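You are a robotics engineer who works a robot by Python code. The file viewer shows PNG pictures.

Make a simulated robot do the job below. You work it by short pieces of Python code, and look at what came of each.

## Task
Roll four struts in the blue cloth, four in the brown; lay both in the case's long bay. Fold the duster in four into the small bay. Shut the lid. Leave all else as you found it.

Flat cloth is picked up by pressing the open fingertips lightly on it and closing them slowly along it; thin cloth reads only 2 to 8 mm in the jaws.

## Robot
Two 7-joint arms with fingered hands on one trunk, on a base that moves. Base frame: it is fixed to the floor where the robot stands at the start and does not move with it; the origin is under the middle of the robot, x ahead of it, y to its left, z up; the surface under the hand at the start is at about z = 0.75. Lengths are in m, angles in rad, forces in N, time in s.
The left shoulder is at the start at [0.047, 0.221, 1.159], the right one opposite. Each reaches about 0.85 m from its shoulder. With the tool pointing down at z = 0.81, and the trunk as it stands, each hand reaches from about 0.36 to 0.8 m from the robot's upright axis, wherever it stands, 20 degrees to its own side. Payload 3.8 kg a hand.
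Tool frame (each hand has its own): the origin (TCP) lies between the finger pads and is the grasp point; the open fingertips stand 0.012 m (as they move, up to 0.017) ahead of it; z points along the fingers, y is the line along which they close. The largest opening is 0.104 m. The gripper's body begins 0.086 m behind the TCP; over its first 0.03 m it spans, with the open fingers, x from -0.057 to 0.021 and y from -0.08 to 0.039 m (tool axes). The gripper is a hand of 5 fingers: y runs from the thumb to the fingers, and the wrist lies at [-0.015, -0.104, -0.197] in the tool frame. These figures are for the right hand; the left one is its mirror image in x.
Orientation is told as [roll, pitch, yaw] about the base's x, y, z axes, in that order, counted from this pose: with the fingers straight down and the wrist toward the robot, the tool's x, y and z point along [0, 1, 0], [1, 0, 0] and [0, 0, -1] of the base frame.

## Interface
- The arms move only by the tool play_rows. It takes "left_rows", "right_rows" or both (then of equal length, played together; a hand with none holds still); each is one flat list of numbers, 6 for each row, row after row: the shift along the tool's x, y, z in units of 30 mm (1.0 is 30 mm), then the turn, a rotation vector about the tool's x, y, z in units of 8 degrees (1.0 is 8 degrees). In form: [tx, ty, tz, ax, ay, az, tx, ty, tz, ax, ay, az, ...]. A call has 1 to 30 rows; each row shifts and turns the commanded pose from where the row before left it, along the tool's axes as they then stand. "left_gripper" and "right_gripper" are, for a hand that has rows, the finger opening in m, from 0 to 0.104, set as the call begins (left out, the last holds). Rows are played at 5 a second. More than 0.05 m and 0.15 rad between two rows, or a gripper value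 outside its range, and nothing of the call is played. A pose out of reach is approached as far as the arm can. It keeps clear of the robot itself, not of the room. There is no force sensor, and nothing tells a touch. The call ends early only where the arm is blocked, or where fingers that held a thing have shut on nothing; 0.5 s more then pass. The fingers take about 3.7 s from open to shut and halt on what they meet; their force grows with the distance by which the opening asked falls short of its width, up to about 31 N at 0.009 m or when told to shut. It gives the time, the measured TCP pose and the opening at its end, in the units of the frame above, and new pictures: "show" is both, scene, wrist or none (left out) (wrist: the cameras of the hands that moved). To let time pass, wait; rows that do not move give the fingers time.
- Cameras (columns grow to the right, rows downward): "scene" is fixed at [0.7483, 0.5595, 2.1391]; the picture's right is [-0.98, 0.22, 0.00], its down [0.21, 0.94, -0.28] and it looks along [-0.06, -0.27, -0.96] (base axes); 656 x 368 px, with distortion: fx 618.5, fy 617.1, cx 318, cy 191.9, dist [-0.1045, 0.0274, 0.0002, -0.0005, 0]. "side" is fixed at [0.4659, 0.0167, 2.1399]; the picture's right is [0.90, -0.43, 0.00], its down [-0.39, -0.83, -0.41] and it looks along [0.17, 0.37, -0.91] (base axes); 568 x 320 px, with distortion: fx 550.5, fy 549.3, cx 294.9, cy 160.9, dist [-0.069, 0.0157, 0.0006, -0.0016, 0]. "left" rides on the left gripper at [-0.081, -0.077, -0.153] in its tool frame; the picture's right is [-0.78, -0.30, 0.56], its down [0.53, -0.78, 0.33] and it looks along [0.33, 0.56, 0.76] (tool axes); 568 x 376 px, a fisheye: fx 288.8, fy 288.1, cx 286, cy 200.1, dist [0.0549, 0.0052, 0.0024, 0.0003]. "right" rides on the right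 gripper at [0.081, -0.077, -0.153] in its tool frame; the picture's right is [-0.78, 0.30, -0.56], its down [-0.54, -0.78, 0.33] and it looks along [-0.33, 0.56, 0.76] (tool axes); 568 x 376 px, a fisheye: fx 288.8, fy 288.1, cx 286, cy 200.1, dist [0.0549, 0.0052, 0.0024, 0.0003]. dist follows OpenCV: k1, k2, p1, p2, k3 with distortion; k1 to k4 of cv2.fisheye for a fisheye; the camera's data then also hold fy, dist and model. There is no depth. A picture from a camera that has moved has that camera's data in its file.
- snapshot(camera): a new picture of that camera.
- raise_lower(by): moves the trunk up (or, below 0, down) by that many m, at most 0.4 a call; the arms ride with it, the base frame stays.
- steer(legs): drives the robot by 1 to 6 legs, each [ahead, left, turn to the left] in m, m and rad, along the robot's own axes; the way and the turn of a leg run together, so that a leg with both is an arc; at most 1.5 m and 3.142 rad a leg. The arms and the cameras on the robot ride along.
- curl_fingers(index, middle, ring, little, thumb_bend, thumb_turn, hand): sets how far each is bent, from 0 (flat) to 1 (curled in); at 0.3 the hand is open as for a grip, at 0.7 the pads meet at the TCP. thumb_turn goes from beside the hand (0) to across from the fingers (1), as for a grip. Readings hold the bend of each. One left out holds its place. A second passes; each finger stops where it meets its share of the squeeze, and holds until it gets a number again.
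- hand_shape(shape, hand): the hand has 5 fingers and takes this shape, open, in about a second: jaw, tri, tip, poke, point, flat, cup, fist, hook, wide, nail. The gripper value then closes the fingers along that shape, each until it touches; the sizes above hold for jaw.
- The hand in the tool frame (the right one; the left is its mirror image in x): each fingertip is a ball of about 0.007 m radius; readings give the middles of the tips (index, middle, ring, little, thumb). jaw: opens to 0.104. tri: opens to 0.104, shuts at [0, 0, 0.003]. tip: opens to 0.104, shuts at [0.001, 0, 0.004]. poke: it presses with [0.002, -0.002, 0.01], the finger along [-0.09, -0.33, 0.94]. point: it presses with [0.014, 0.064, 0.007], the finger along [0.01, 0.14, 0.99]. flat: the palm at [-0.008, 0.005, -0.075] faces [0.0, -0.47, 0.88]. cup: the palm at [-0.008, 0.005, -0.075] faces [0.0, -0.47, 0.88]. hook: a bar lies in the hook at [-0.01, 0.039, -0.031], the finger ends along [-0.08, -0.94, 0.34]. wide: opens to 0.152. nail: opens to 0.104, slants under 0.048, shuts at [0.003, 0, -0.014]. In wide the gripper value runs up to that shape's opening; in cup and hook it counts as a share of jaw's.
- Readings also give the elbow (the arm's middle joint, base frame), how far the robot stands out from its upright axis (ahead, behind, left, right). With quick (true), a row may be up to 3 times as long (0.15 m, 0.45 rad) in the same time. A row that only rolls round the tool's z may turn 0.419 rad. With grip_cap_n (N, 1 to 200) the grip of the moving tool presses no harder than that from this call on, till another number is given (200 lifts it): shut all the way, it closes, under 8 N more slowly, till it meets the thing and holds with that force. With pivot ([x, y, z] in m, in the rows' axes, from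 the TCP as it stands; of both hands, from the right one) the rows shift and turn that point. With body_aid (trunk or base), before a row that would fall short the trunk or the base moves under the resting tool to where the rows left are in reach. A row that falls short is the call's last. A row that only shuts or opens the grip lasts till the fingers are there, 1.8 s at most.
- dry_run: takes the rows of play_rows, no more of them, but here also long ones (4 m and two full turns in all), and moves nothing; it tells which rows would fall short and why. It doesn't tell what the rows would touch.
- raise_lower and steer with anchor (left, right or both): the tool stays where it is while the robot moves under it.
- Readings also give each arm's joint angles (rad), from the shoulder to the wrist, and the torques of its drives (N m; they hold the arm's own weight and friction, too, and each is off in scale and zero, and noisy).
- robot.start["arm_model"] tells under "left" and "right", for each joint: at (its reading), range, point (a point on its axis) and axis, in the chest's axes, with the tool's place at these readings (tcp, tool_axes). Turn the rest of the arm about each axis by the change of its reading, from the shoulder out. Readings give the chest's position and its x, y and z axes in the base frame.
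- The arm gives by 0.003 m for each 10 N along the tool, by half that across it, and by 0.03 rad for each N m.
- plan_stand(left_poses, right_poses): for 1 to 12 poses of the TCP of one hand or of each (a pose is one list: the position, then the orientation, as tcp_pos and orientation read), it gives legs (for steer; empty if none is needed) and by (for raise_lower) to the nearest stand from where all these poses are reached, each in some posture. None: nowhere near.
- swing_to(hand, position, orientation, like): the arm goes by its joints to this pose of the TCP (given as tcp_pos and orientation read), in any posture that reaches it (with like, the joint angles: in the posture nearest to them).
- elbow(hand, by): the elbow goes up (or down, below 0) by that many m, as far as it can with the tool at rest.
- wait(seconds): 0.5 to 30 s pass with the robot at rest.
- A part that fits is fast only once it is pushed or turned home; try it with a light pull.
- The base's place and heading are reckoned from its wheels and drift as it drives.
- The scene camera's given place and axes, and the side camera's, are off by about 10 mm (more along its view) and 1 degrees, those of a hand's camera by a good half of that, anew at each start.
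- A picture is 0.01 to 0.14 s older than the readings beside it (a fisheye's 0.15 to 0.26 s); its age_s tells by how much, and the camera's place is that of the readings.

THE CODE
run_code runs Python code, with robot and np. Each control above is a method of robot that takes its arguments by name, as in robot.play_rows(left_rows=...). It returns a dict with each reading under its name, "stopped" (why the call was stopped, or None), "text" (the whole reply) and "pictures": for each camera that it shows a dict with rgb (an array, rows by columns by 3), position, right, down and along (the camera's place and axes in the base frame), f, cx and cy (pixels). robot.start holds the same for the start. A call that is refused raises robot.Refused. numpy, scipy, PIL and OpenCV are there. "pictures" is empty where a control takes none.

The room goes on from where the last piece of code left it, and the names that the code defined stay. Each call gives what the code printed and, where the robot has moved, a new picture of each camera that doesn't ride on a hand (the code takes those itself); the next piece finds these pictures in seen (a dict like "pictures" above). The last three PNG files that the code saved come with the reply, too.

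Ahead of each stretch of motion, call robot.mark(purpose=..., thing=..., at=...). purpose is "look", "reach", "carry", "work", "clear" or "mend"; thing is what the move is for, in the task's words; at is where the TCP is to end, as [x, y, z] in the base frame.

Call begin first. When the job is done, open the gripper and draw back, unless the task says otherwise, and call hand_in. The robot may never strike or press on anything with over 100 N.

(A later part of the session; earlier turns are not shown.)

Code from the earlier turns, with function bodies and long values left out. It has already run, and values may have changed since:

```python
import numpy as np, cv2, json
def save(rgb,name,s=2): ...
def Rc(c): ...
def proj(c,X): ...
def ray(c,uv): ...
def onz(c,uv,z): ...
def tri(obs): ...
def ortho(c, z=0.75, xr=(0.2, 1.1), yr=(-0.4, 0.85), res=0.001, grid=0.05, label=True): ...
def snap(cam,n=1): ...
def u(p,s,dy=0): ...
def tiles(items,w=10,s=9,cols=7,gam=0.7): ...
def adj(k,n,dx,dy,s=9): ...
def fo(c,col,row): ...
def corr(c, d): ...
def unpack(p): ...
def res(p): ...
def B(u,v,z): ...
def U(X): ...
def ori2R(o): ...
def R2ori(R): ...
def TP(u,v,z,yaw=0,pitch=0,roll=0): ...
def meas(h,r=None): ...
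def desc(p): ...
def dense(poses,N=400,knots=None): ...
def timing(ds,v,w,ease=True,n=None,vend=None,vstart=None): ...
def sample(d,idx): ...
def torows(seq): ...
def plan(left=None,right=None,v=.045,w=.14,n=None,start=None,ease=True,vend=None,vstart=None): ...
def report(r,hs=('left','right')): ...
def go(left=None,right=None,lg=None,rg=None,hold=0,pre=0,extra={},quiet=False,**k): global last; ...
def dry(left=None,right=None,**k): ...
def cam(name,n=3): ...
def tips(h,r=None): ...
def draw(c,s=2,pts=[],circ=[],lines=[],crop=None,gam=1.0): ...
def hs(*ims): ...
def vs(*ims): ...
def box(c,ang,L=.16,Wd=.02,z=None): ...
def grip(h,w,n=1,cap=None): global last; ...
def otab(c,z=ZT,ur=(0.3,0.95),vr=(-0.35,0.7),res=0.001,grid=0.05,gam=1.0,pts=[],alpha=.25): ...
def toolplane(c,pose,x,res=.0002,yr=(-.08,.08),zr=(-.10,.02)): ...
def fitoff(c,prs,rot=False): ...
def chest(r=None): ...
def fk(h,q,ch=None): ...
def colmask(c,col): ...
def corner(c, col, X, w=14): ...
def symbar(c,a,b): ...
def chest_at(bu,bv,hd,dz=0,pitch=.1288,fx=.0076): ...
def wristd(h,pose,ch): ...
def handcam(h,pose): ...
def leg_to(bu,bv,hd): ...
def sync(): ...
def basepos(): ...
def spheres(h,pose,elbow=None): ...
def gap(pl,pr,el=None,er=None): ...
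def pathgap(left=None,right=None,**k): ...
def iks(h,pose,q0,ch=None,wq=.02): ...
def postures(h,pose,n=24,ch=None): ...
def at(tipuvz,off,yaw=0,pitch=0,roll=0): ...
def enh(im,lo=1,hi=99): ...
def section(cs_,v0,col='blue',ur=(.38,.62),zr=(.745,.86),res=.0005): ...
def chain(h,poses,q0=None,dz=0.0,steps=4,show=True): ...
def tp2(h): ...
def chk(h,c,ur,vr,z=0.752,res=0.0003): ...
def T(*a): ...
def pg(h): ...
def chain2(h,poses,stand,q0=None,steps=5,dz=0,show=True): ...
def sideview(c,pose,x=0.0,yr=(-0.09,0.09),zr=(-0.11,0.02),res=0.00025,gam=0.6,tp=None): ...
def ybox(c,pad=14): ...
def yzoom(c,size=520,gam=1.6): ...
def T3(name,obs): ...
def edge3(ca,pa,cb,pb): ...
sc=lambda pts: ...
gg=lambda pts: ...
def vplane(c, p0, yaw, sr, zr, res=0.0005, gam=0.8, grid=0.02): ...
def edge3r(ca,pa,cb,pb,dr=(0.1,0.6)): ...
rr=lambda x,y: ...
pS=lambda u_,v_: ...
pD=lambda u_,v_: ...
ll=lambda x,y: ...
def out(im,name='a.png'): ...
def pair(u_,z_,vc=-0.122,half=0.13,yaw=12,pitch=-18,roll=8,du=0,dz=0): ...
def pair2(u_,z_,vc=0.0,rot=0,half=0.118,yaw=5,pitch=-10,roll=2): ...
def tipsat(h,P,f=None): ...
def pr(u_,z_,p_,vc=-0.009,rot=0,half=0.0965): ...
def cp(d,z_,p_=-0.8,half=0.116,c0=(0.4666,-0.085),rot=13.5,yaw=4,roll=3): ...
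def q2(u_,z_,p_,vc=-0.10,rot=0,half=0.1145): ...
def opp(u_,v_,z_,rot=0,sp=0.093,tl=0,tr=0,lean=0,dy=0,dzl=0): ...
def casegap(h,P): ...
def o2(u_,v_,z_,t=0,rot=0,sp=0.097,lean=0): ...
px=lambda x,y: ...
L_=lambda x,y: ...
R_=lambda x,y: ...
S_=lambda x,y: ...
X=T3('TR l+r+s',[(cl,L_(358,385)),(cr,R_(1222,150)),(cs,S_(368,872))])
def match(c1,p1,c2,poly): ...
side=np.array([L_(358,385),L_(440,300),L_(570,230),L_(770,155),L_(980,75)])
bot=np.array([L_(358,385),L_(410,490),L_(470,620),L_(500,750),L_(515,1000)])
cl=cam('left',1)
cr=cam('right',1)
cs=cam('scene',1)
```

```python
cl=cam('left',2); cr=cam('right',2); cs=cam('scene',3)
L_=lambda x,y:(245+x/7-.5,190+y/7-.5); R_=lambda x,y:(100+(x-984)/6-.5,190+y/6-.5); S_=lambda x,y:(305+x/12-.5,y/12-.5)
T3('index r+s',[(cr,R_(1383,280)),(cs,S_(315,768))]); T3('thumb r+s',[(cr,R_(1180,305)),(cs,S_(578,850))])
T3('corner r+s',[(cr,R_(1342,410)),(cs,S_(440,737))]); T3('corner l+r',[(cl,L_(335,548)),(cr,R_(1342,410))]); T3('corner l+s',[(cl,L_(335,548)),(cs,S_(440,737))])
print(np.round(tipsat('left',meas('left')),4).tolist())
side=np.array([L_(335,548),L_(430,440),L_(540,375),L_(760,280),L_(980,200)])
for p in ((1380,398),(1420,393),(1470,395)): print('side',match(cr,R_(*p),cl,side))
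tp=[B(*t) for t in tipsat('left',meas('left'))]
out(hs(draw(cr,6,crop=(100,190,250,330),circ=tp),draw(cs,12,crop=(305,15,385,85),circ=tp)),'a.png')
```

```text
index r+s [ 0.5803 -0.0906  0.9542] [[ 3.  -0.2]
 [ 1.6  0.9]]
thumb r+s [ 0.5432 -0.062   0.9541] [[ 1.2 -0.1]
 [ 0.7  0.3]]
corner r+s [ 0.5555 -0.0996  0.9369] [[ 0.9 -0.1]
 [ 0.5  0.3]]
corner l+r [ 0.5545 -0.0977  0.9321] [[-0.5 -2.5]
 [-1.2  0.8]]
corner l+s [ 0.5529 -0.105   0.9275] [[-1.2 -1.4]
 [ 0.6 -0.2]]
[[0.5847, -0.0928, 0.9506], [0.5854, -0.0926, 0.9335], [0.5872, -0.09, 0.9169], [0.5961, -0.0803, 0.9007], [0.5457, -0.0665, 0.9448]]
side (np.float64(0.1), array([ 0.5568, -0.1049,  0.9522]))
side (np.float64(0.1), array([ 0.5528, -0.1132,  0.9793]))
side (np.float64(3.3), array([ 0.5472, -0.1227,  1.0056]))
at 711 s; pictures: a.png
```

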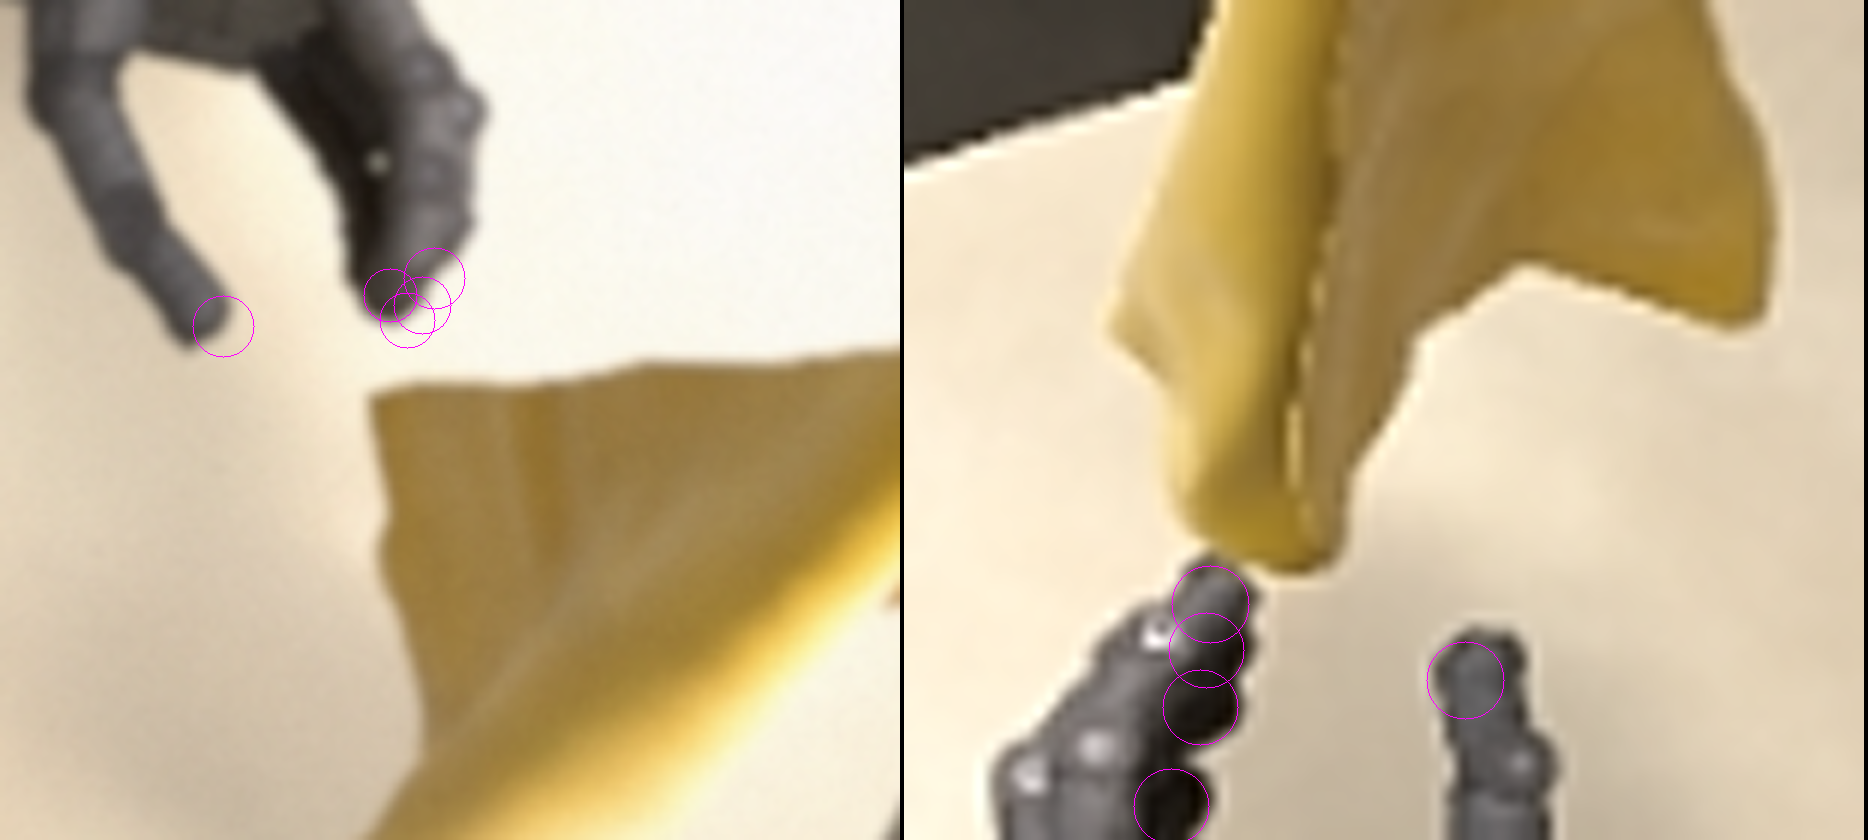

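```python
go(left=[TP(0.5605,-0.094,0.9455,-32,0,-85),TP(0.547,-0.1145,0.946,-32,0,-83)],v=.012,hold=1)
cl=cam('left',1); cr=cam('right',1); cs=cam('scene',1)
out(hs(draw(cl,6,crop=(235,180,385,330),gam=.75),draw(cr,6,crop=(100,190,250,330))),'a.png'); out(draw(cs,12,crop=(305,0,385,85)),'b.png')
```

```text
rows 5 t=712.0 stopped=None
  left uvz [ 0.5469 -0.1146  0.9445] yaw -32.0 pitch 0.0 roll -83.0 | err(mm) [-0.1 -0.1 -1.5] w 0.0327 elbow [0.264 0.244 0.98 ] q [0.862, 0.553, -0.848, 1.3, 2.334, -0.986, -0.037]
at 712 s; pictures: scene, side, a.png, b.png
```

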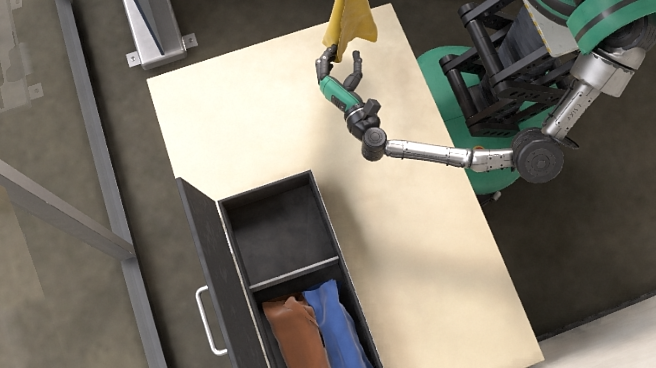

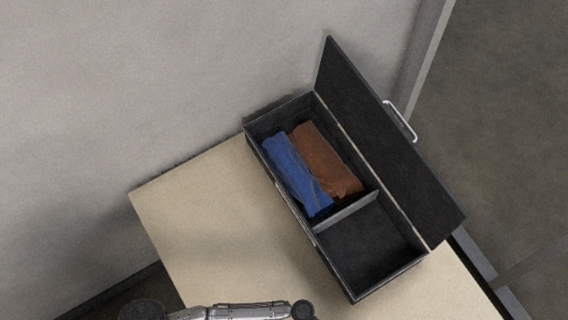

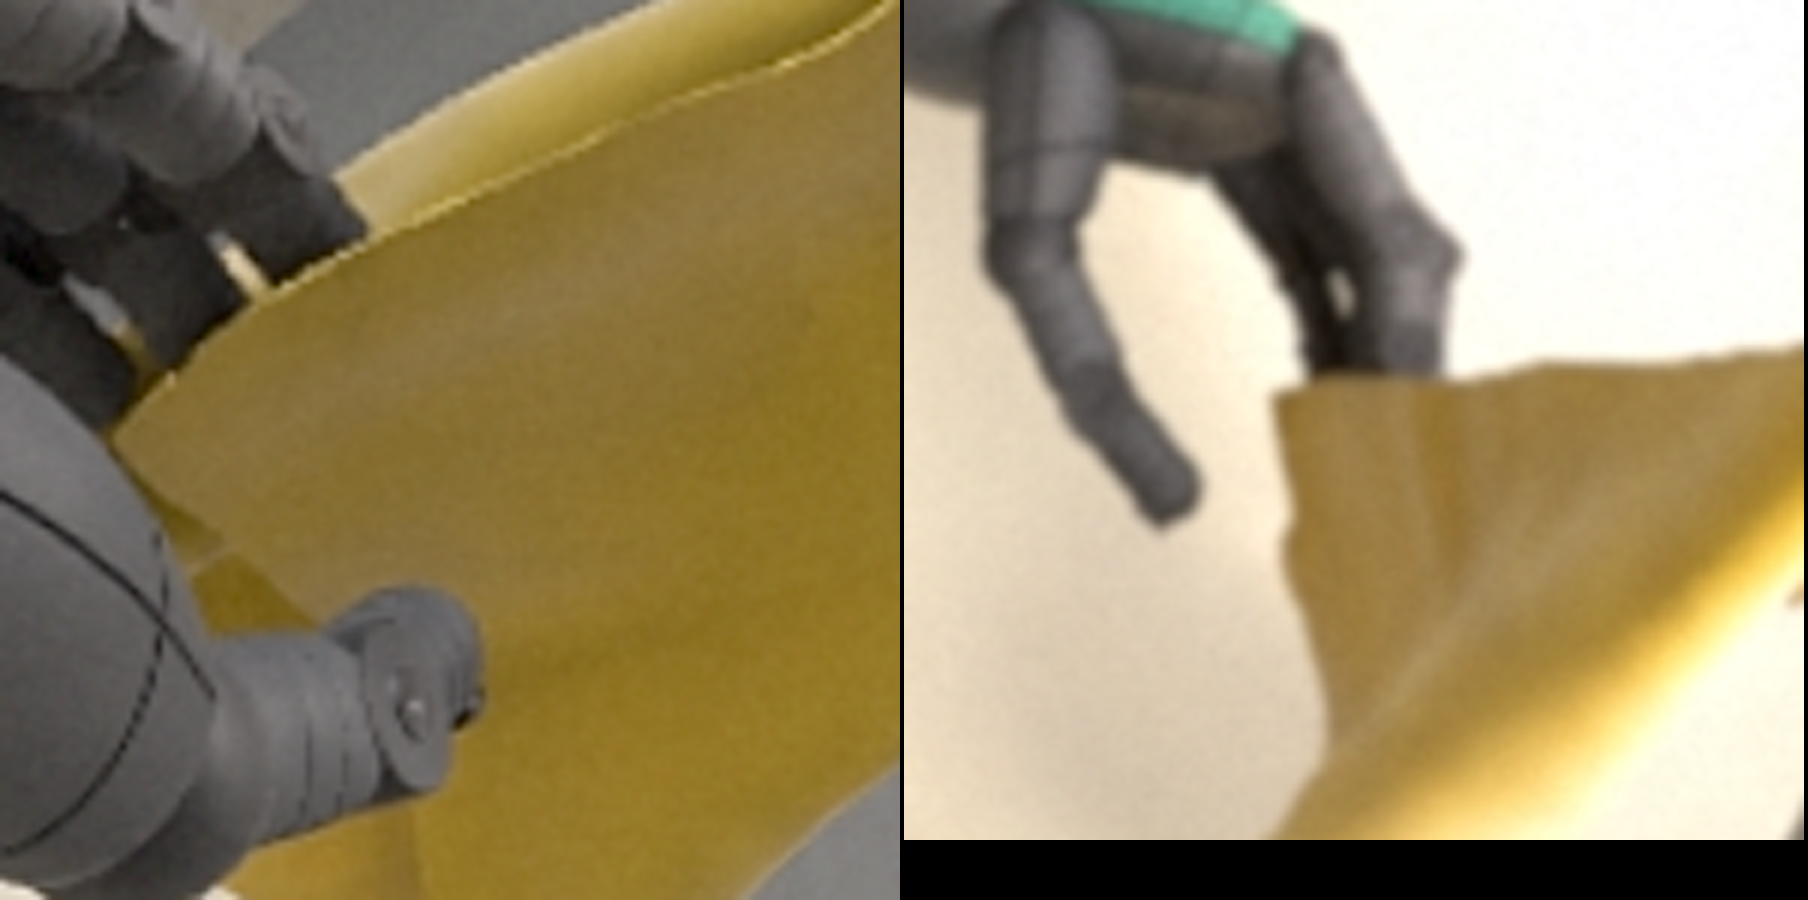

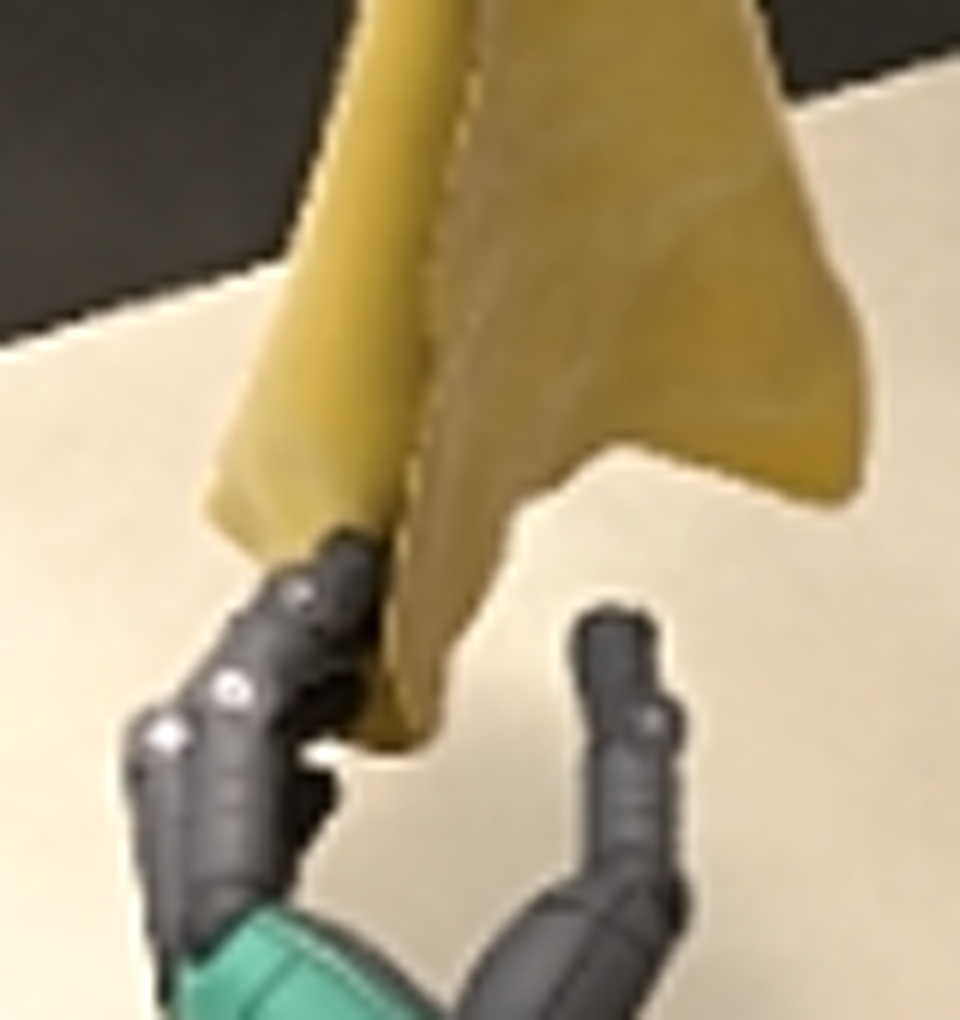

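```python
go(left=[TP(0.5462,-0.119,0.946,-32,0,-83)],lg=0.0,n=2,hold=6,extra={'grip_cap_n':20})
print(pg('left'))
cl=cam('left',1); a0=draw(cl,1.6)
robot.mark(purpose='mend',thing='duster',at=list(B(0.55,-0.07,0.975)))
go(left=[TP(0.553,-0.075,0.972,-30,0,-72)],v=.02)
print(pg('left'),pg('right'))
cl=cam('left',1); cr=cam('right',1); cs=cam('scene',2)
out(hs(a0,draw(cl,1.6)),'a.png'); out(hs(draw(cr,1.6),draw(cs,6,crop=(290,0,420,110))),'b.png')
```

```text
rows 8 t=714.1 stopped=None
  left uvz [ 0.5461 -0.119   0.9446] yaw -32.0 pitch 0.0 roll -83.1 | err(mm) [-0.1  0.  -1.4] w 0.0 elbow [0.264 0.242 0.98 ] q [0.862, 0.548, -0.85, 1.306, 2.328, -0.979, -0.031]
(np.float64(0.0106), np.float64(0.007))
rows 4 t=715.4 stopped=None
  left uvz [ 0.5525 -0.0756  0.9711] yaw -29.8 pitch 0.0 roll -72.3 | err(mm) [-0.5 -0.6 -0.9] w 0.0 elbow [0.259 0.282 1.011] q [0.935, 0.709, -0.855, 1.445, 2.22, -0.958, 0.075]
(np.float64(0.0088), np.float64(0.0032)) (np.float64(0.0109), np.float64(0.0009))
at 716 s; pictures: scene, side, a.png, b.png
```

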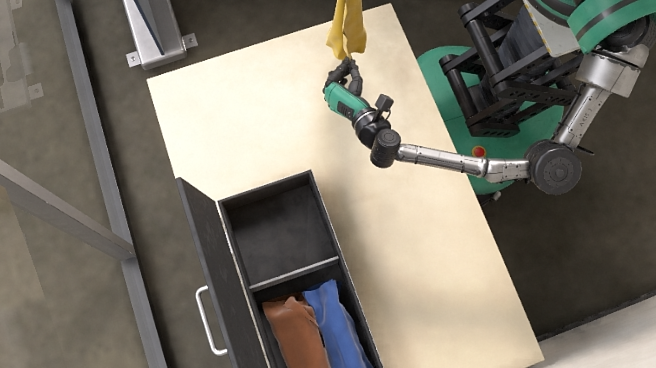

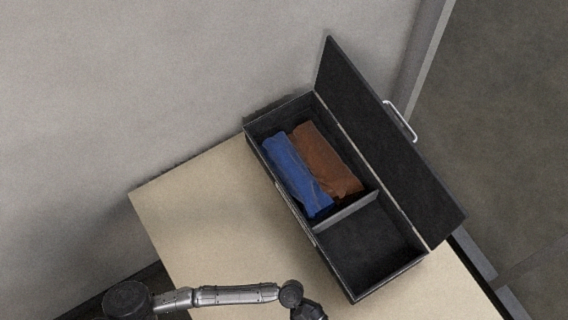

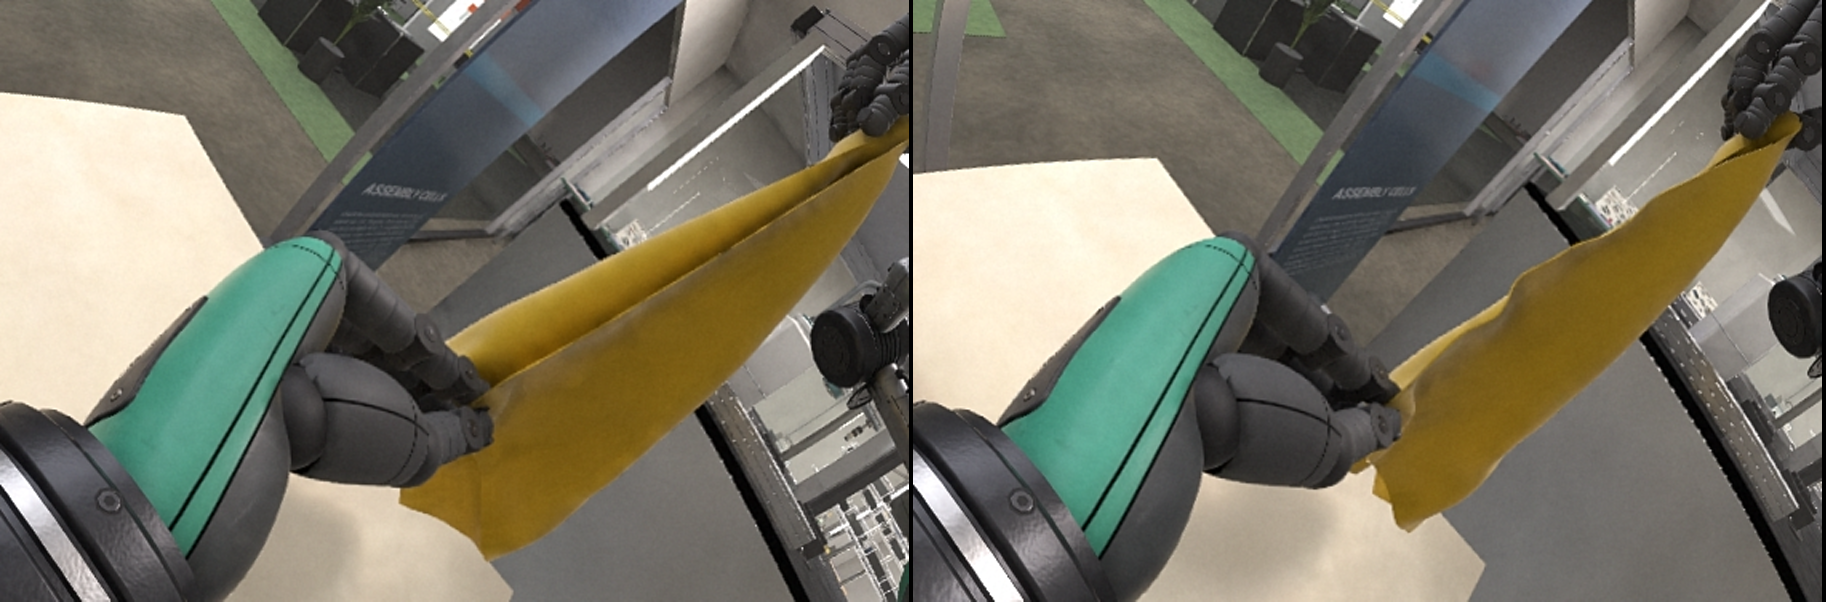

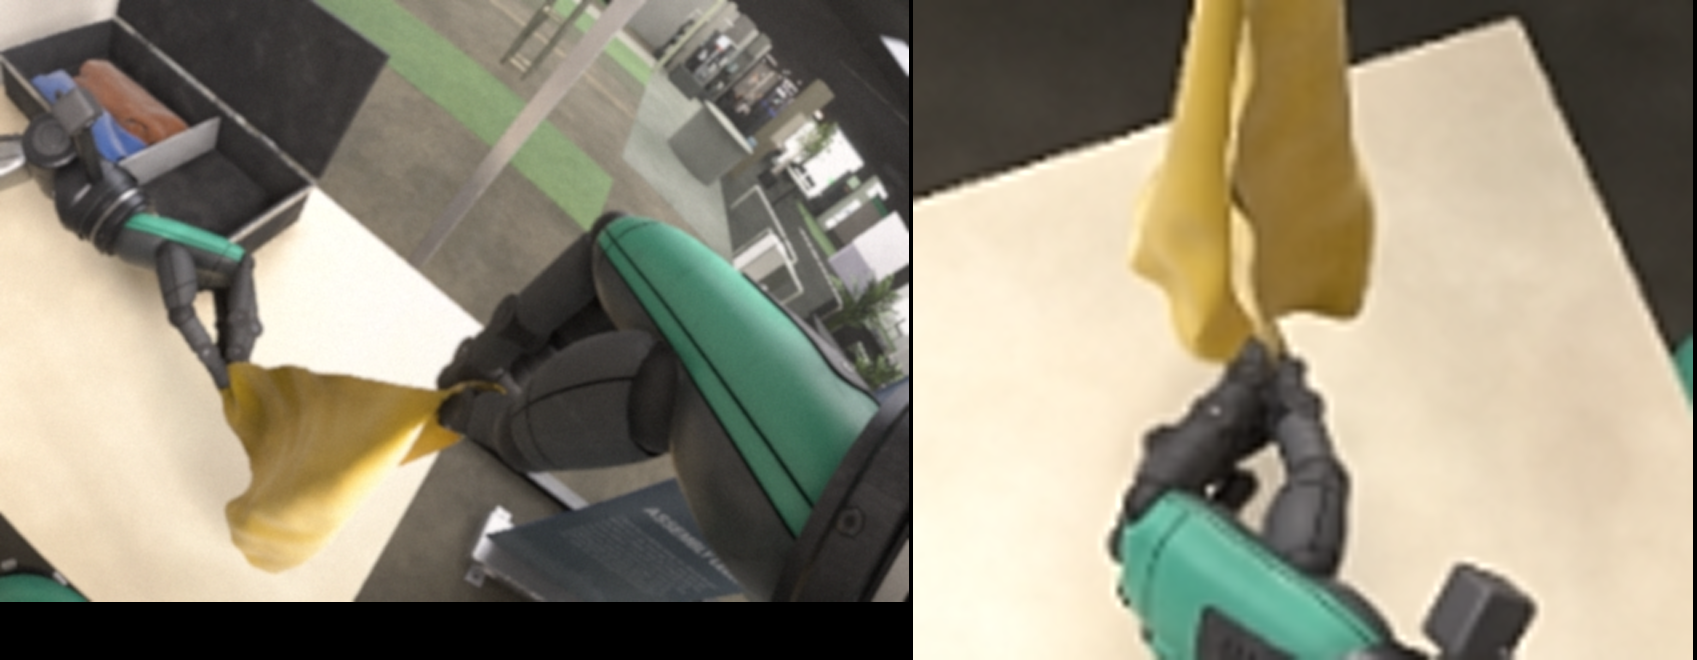

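```python
def q3(u_,z_,p_,vc=-0.09,rot=0,half=0.111,roll=6): return pair2(u_,z_,vc=vc,rot=rot,half=half,yaw=7,pitch=p_,roll=roll)
e=q3(0.675,1.06,-10)
PL=[TP(0.568,-0.025,1.015,-26,-2,-50),TP(0.61,0.01,1.05,-16,-7,-24),e[0]]
PR=[TP(0.55,-0.19,1.15,12,-8,6),TP(0.605,-0.198,1.105,9,-9,6),e[1]]
S=plan(left=PL,right=PR,v=.03,w=.11); print('max dist',max(np.linalg.norm(a[0]-b[0]) for a,b in zip(S['left'],S['right'])).round(4),pathgap(left=PL,right=PR))
a=chain('left',PL); b=chain('right',PR)
r=dry(left=PL,right=PR); print(r['text'][:30])
if 'every row' in r['text']:
    robot.mark(purpose='carry',thing='duster',at=list(e[0][0]))
    go(left=PL,right=PR,v=.03,w=.11,hold=2)
    print(pg('left'),pg('right'))
    cl=cam('left',1); cr=cam('right',1); cs=cam('scene',2)
    out(hs(draw(cl,1.6),draw(cr,1.6)),'a.png'); out(draw(cs,5,crop=(230,0,420,180)),'b.png')
```

```text
max dist 0.2233 ((0.067, (12, 12)), 11)
l [ 0.568 -0.025  1.015] err 0.0001 [ 1.14  0.89 -0.92  1.62  1.94 -0.96  0.26] elb [0.256 0.321 1.069] wr [0.541 0.167 1.127]
l [0.61 0.01 1.05] err 0.0001 [ 1.38  0.92 -1.03  1.75  1.4  -1.02  0.59] elb [0.266 0.327 1.114] wr [0.516 0.135 1.21 ]
l [0.675 0.021 1.06 ] err 0.0001 [ 1.55  0.73 -1.16  1.6   1.01 -1.18  0.75] elb [0.31  0.284 1.137] wr [0.544 0.073 1.233]
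r [ 0.55 -0.19  1.15] err 0.0000 [ 1.71  0.76 -1.08  1.94  1.18 -1.49  0.93] elb [ 0.304 -0.516  1.177] wr [ 0.43  -0.252  1.328]
r [ 0.605 -0.198  1.105] err 0.0000 [ 1.64  0.73 -1.15  1.82  1.06 -1.36  0.9 ] elb [ 0.31  -0.509  1.158] wr [ 0.479 -0.254  1.281]
r [ 0.675 -0.201  1.06 ] err 0.0000 [ 1.58  0.63 -1.21  1.57  0.96 -1.21  0.83] elb [ 0.327 -0.483  1.142] wr [ 0.544 -0.253  1.234]
11 rows: every row is in reach
left fingertips at the last pose, as now bent (base frame): [[0.672, 0.089, 1.056], [0.667, 0.106, 1.054], [0.67, 0.122, 1.056], [0.67, 0.138, 1.067], [0.664, 0.094, 1.055]]
right fingertips at the last pose, as now bent (base frame): [[0.699, -0.119, 1.056], [0.694, -0.137, 1.055], [0.7, -0.153, 1.057], [0.704, -0.168, 1.067], [0.689, -0.125, 1.056]]
every row is in reach
left fin
rows 15 t=721.1 stopped=None
  left uvz [0.675  0.021  1.0588] yaw -7.1 pitch -9.9 roll -6.1 | err(mm) [ 0.  -0.  -1.2] w 0.0 elbow [0.309 0.285 1.141] q [1.567, 0.737, -1.192, 1.595, 1.019, -1.169, 0.756]
  right uvz [ 0.6751 -0.1999  1.0595] yaw 6.8 pitch -10.0 roll 5.9 | err(mm) [ 0.1  1.1 -0.5] w 0.0 elbow [ 0.328 -0.481  1.138] q [1.562, 0.62, -1.183, 1.569, 0.941, -1.223, 0.829]
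(np.float64(0.0088), np.float64(0.0021)) (np.float64(0.0102), np.float64(0.0002))
at 721 s; pictures: scene, side, a.png, b.png
```

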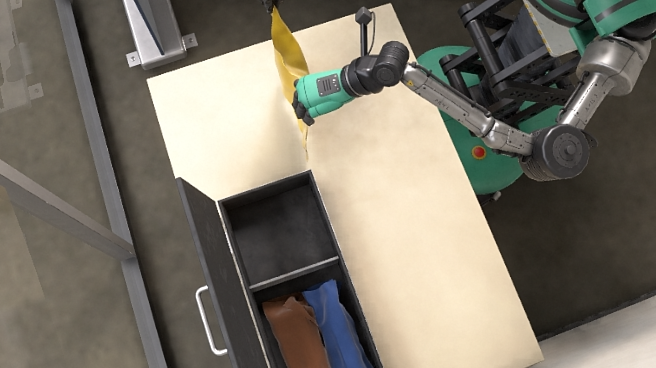

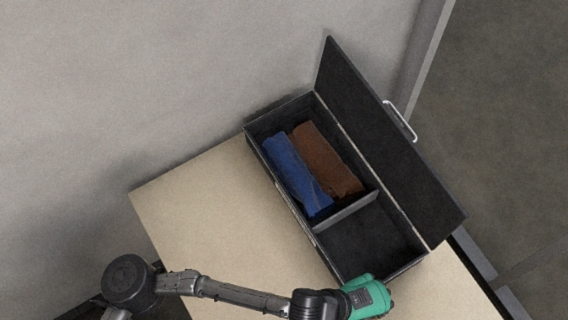

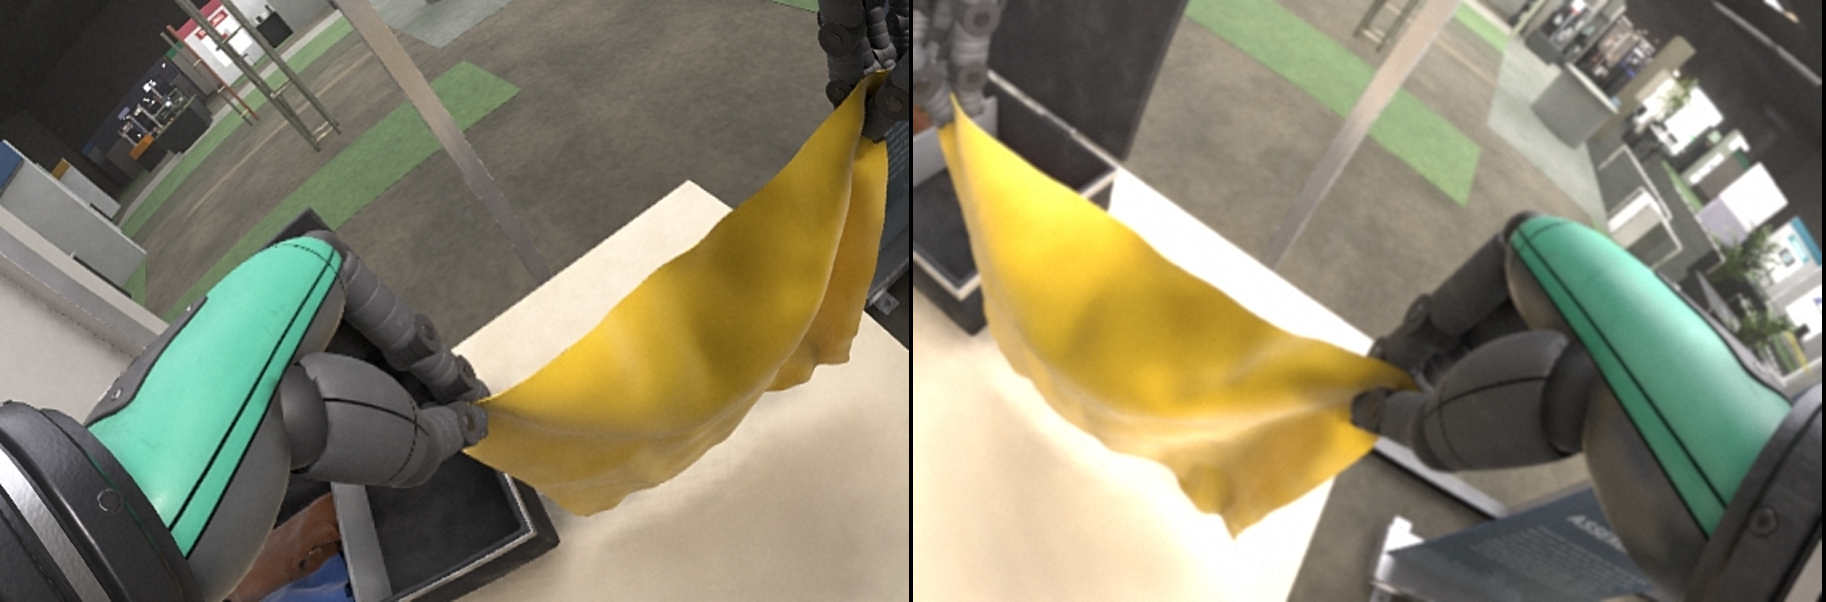

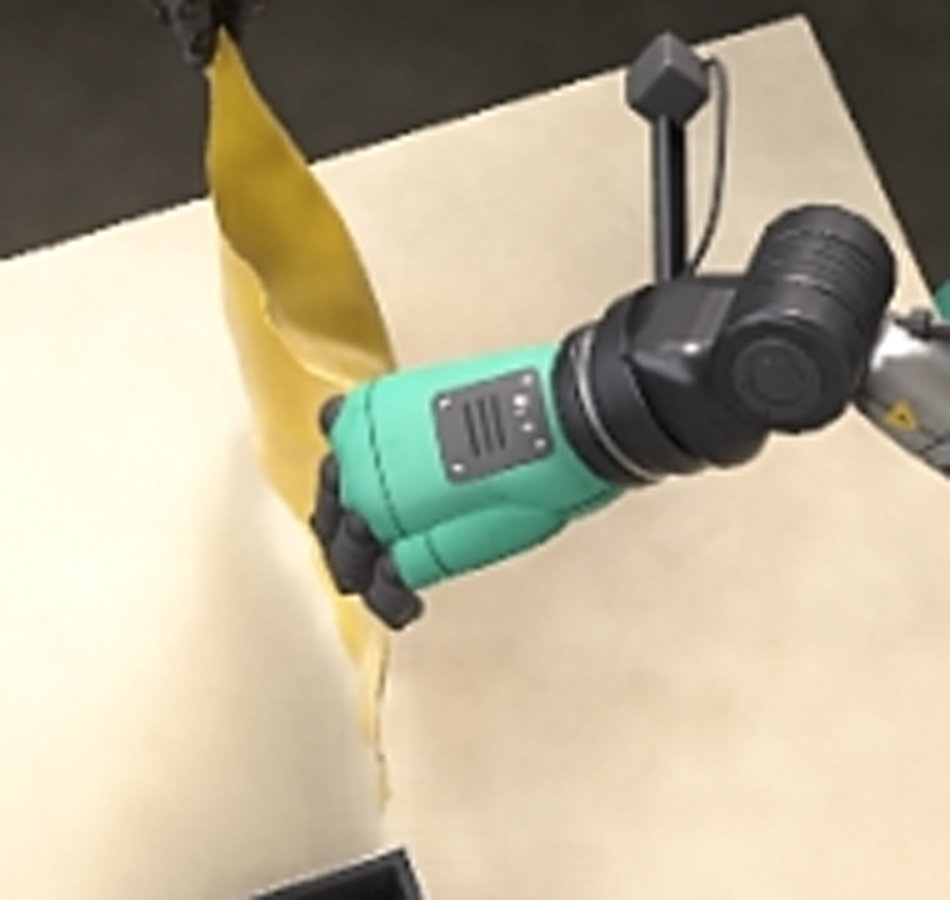

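```python
def q3(u_,z_,p_,vc=-0.09,rot=0,half=0.1125,roll=6): return pair2(u_,z_,vc=vc,rot=rot,half=half,yaw=7,pitch=p_,roll=roll)
W=[q3(0.672,1.036,-10),q3(0.635,1.016,-10),q3(0.595,0.988,-10),q3(0.565,0.962,-9)]
robot.mark(purpose='work',thing='duster',at=list(q3(0.62,0.785,10)[0][0]))
go(left=[w[0] for w in W],right=[w[1] for w in W],v=.017)
print(pg('left'),pg('right'))
cl=cam('left',1); cr=cam('right',1); cs=cam('scene',3)
out(hs(draw(cl,1.6),draw(cr,1.6)),'a.png'); out(otab(cs,0.752,(0.45,0.72),(-0.32,0.10),0.0004,0.02),'b.png')
```

```text
rows 10 t=723.7 stopped=None
  left uvz [0.5647 0.0231 0.9608] yaw -7.1 pitch -9.0 roll -6.0 | err(mm) [-0.3  0.6 -1.2] w 0.0 elbow [0.246 0.341 1.108] q [1.356, 1.012, -1.26, 2.091, 0.81, -1.126, 1.058]
  right uvz [ 0.5654 -0.2021  0.9615] yaw 6.8 pitch -9.1 roll 6.1 | err(mm) [ 0.4  0.4 -0.5] w 0.0 elbow [ 0.276 -0.539  1.1  ] q [1.367, 0.873, -1.276, 2.063, 0.744, -1.213, 1.136]
(np.float64(0.0079), np.float64(0.0012)) (np.float64(0.0102), np.float64(0.0002))
at 724 s; pictures: scene, side, a.png, b.png
```

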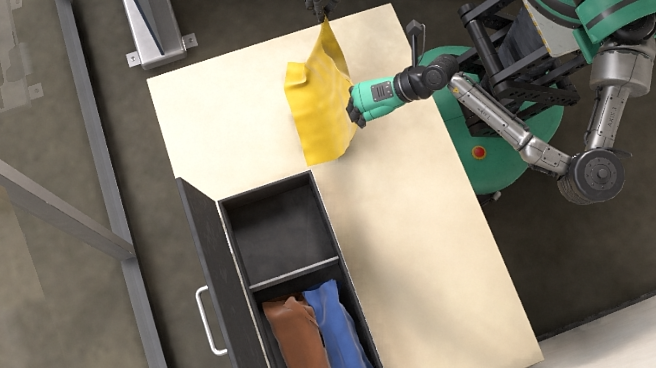

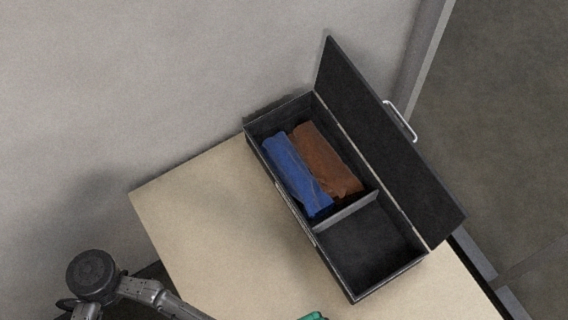

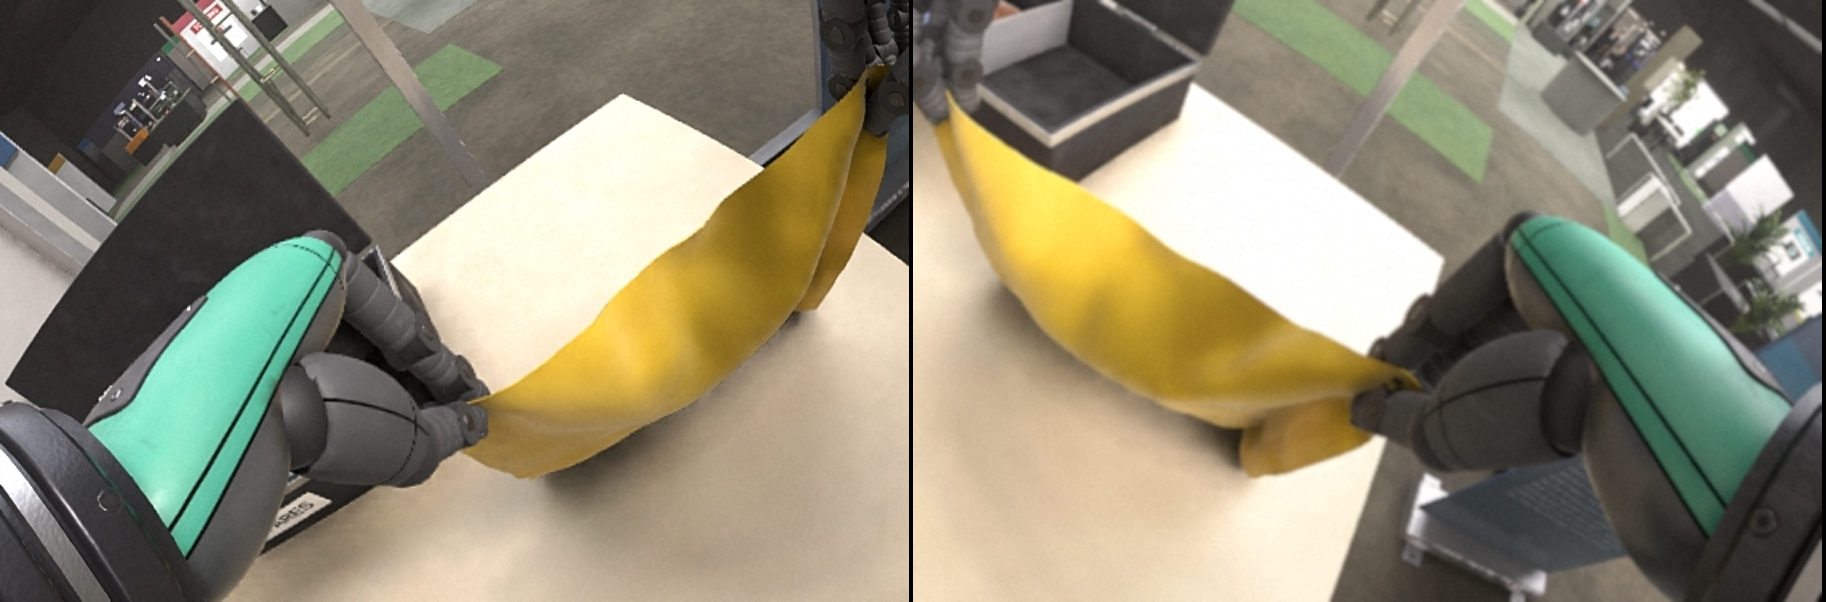

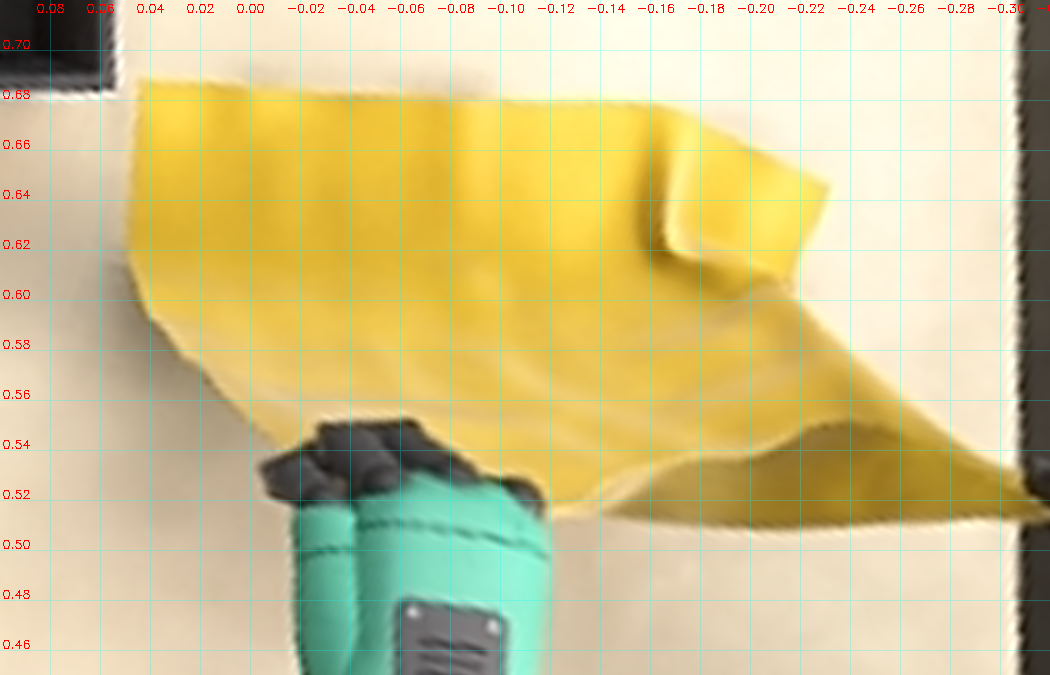

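```python
W=[q3(0.535,0.968,-8),q3(0.505,0.955,-7)]
go(left=[w[0] for w in W],right=[w[1] for w in W],v=.017)
print(pg('left'),pg('right'))
cl=cam('left',1); cr=cam('right',1); cs=cam('scene',3)
out(hs(draw(cl,1.6),draw(cr,1.6)),'a.png'); out(otab(cs,0.752,(0.42,0.70),(-0.32,0.10),0.0004,0.02),'b.png')
```

```text
rows 5 t=726.8 stopped=None
  left uvz [0.5049 0.0223 0.9537] yaw -7.1 pitch -7.1 roll -6.2 | err(mm) [-0.1 -0.2 -1.3] w 0.0 elbow [0.219 0.359 1.11 ] q [1.307, 1.119, -1.248, 2.295, 0.792, -1.185, 1.147]
  right uvz [ 0.505  -0.2015  0.9546] yaw 7.0 pitch -6.9 roll 6.0 | err(mm) [ 0.   1.  -0.4] w 0.0 elbow [ 0.257 -0.554  1.097] q [1.325, 0.951, -1.267, 2.262, 0.735, -1.302, 1.223]
(np.float64(0.0079), np.float64(0.0012)) (np.float64(0.0102), np.float64(0.0002))
at 727 s; pictures: scene, side, a.png, b.png
```

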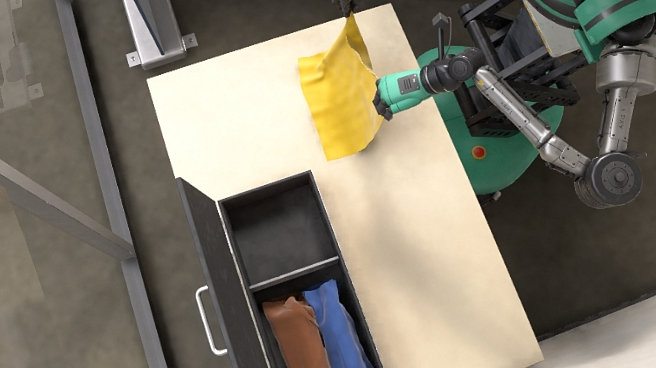

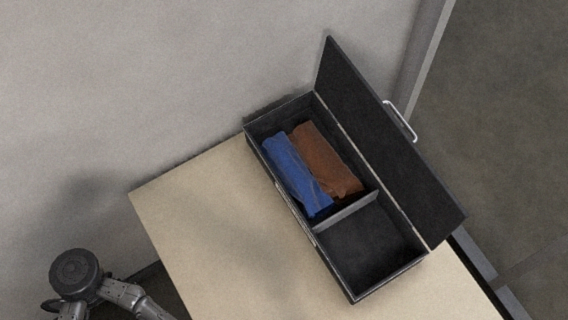

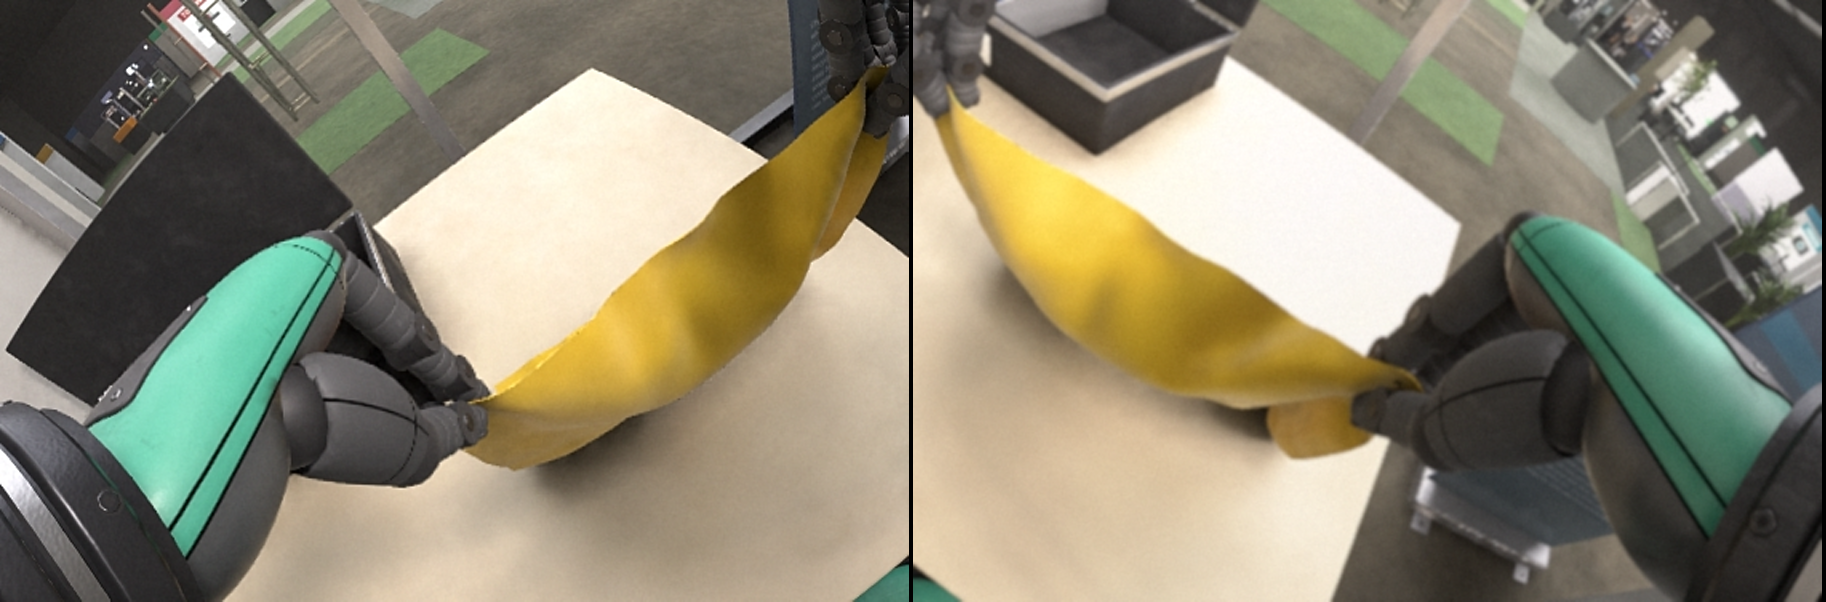

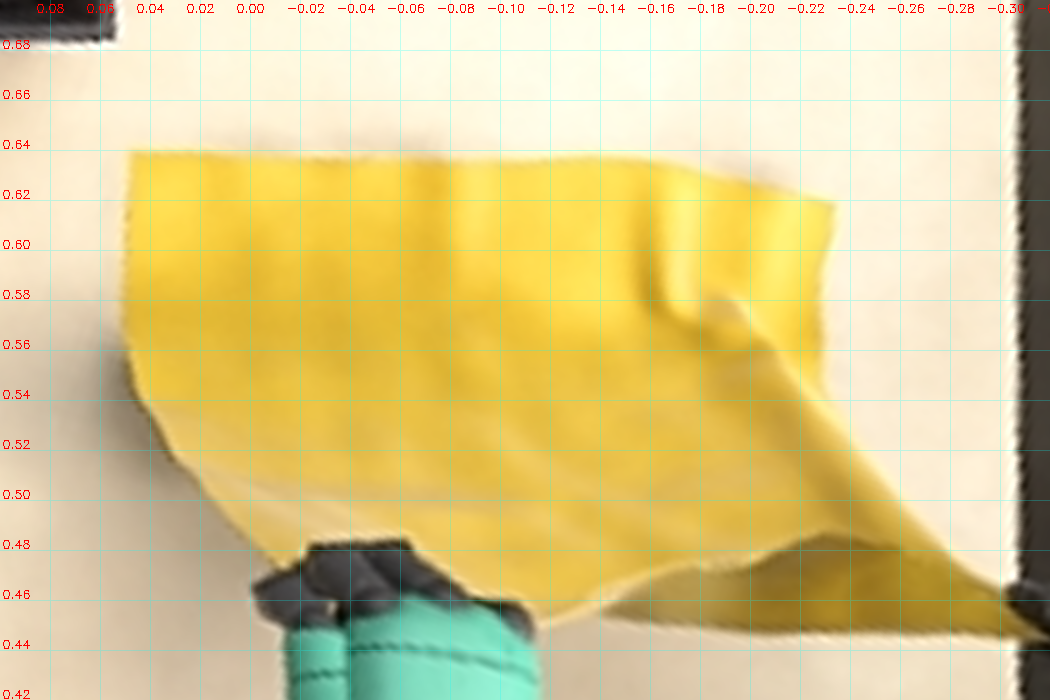

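```python
def q3(u_,z_,p_,vc=-0.09,rot=0,half=0.1125,rl=6,rr=-8,yl=8,yr=12,du=0):
    s,c_=np.sin(np.radians(rot)),np.cos(np.radians(rot))
    return TP(u_-half*s,vc+half*c_,z_,rot-yl,p_,-rl),TP(u_+half*s+du,vc-half*c_,z_,rot+yr,p_,rr)
W=[q3(0.487,0.915,-5,rr=-2,yr=10),q3(0.478,0.882,-3),q3(0.505,0.868,0),q3(0.55,0.85,4),q3(0.582,0.822,7)]
L=[w[0] for w in W]; R=[w[1] for w in W]
print(pathgap(left=L,right=R)); r=dry(left=L,right=R); print(r['text'][:30])
if 'every row' in r['text'] and pathgap(left=L,right=R)[0][0]>0.018:
    go(left=L,right=R,v=.02)
    print(pg('left'),pg('right'))
    cl=cam('left',2); cr=cam('right',2); cs=cam('scene',3)
    out(hs(draw(cl,1.6),draw(cr,1.6)),'a.png'); out(otab(cs,0.754,(0.42,0.70),(-0.32,0.10),0.0004,0.02),'b.png')
    out(hs(otab(cl,0.757,(0.44,0.68),(-0.27,0.08),0.0004,0.02),otab(cr,0.757,(0.44,0.68),(-0.27,0.08),0.0004,0.02)),'c.png')
```

```text
((0.034, (12, 12)), 7)
8 rows: every row is in reach
left fingertips at the last pose, as now bent (base frame): [[0.579, 0.08, 0.817], [0.572, 0.097, 0.818], [0.577, 0.113, 0.818], [0.581, 0.129, 0.828], [0.571, 0.085, 0.819]]
right fingertips at the last pose, as now bent (base frame): [[0.605, -0.132, 0.815], [0.602, -0.15, 0.821], [0.61, -0.164, 0.826], [0.618, -0.175, 0.839], [0.597, -0.138, 0.819]]
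every row is in reach
left fin
rows 11 t=729.8 stopped=None
  left uvz [0.5823 0.0221 0.8213] yaw -7.8 pitch 7.1 roll -5.9 | err(mm) [ 0.3 -0.4 -0.7] w 0.0 elbow [0.279 0.301 1.07 ] q [1.264, 0.81, -1.395, 1.7, 0.932, -1.037, 0.888]
  right uvz [ 0.5831 -0.2022  0.8217] yaw 12.1 pitch 7.0 roll -8.1 | err(mm) [ 1.1  0.3 -0.3] w 0.0 elbow [ 0.314 -0.475  1.065] q [1.307, 0.604, -1.449, 1.656, 0.75, -1.25, 0.88]
(np.float64(0.0093), np.float64(0.0018)) (np.float64(0.0101), np.float64(-0.0013))
at 730 s; pictures: scene, side, a.png, b.png, c.png
```

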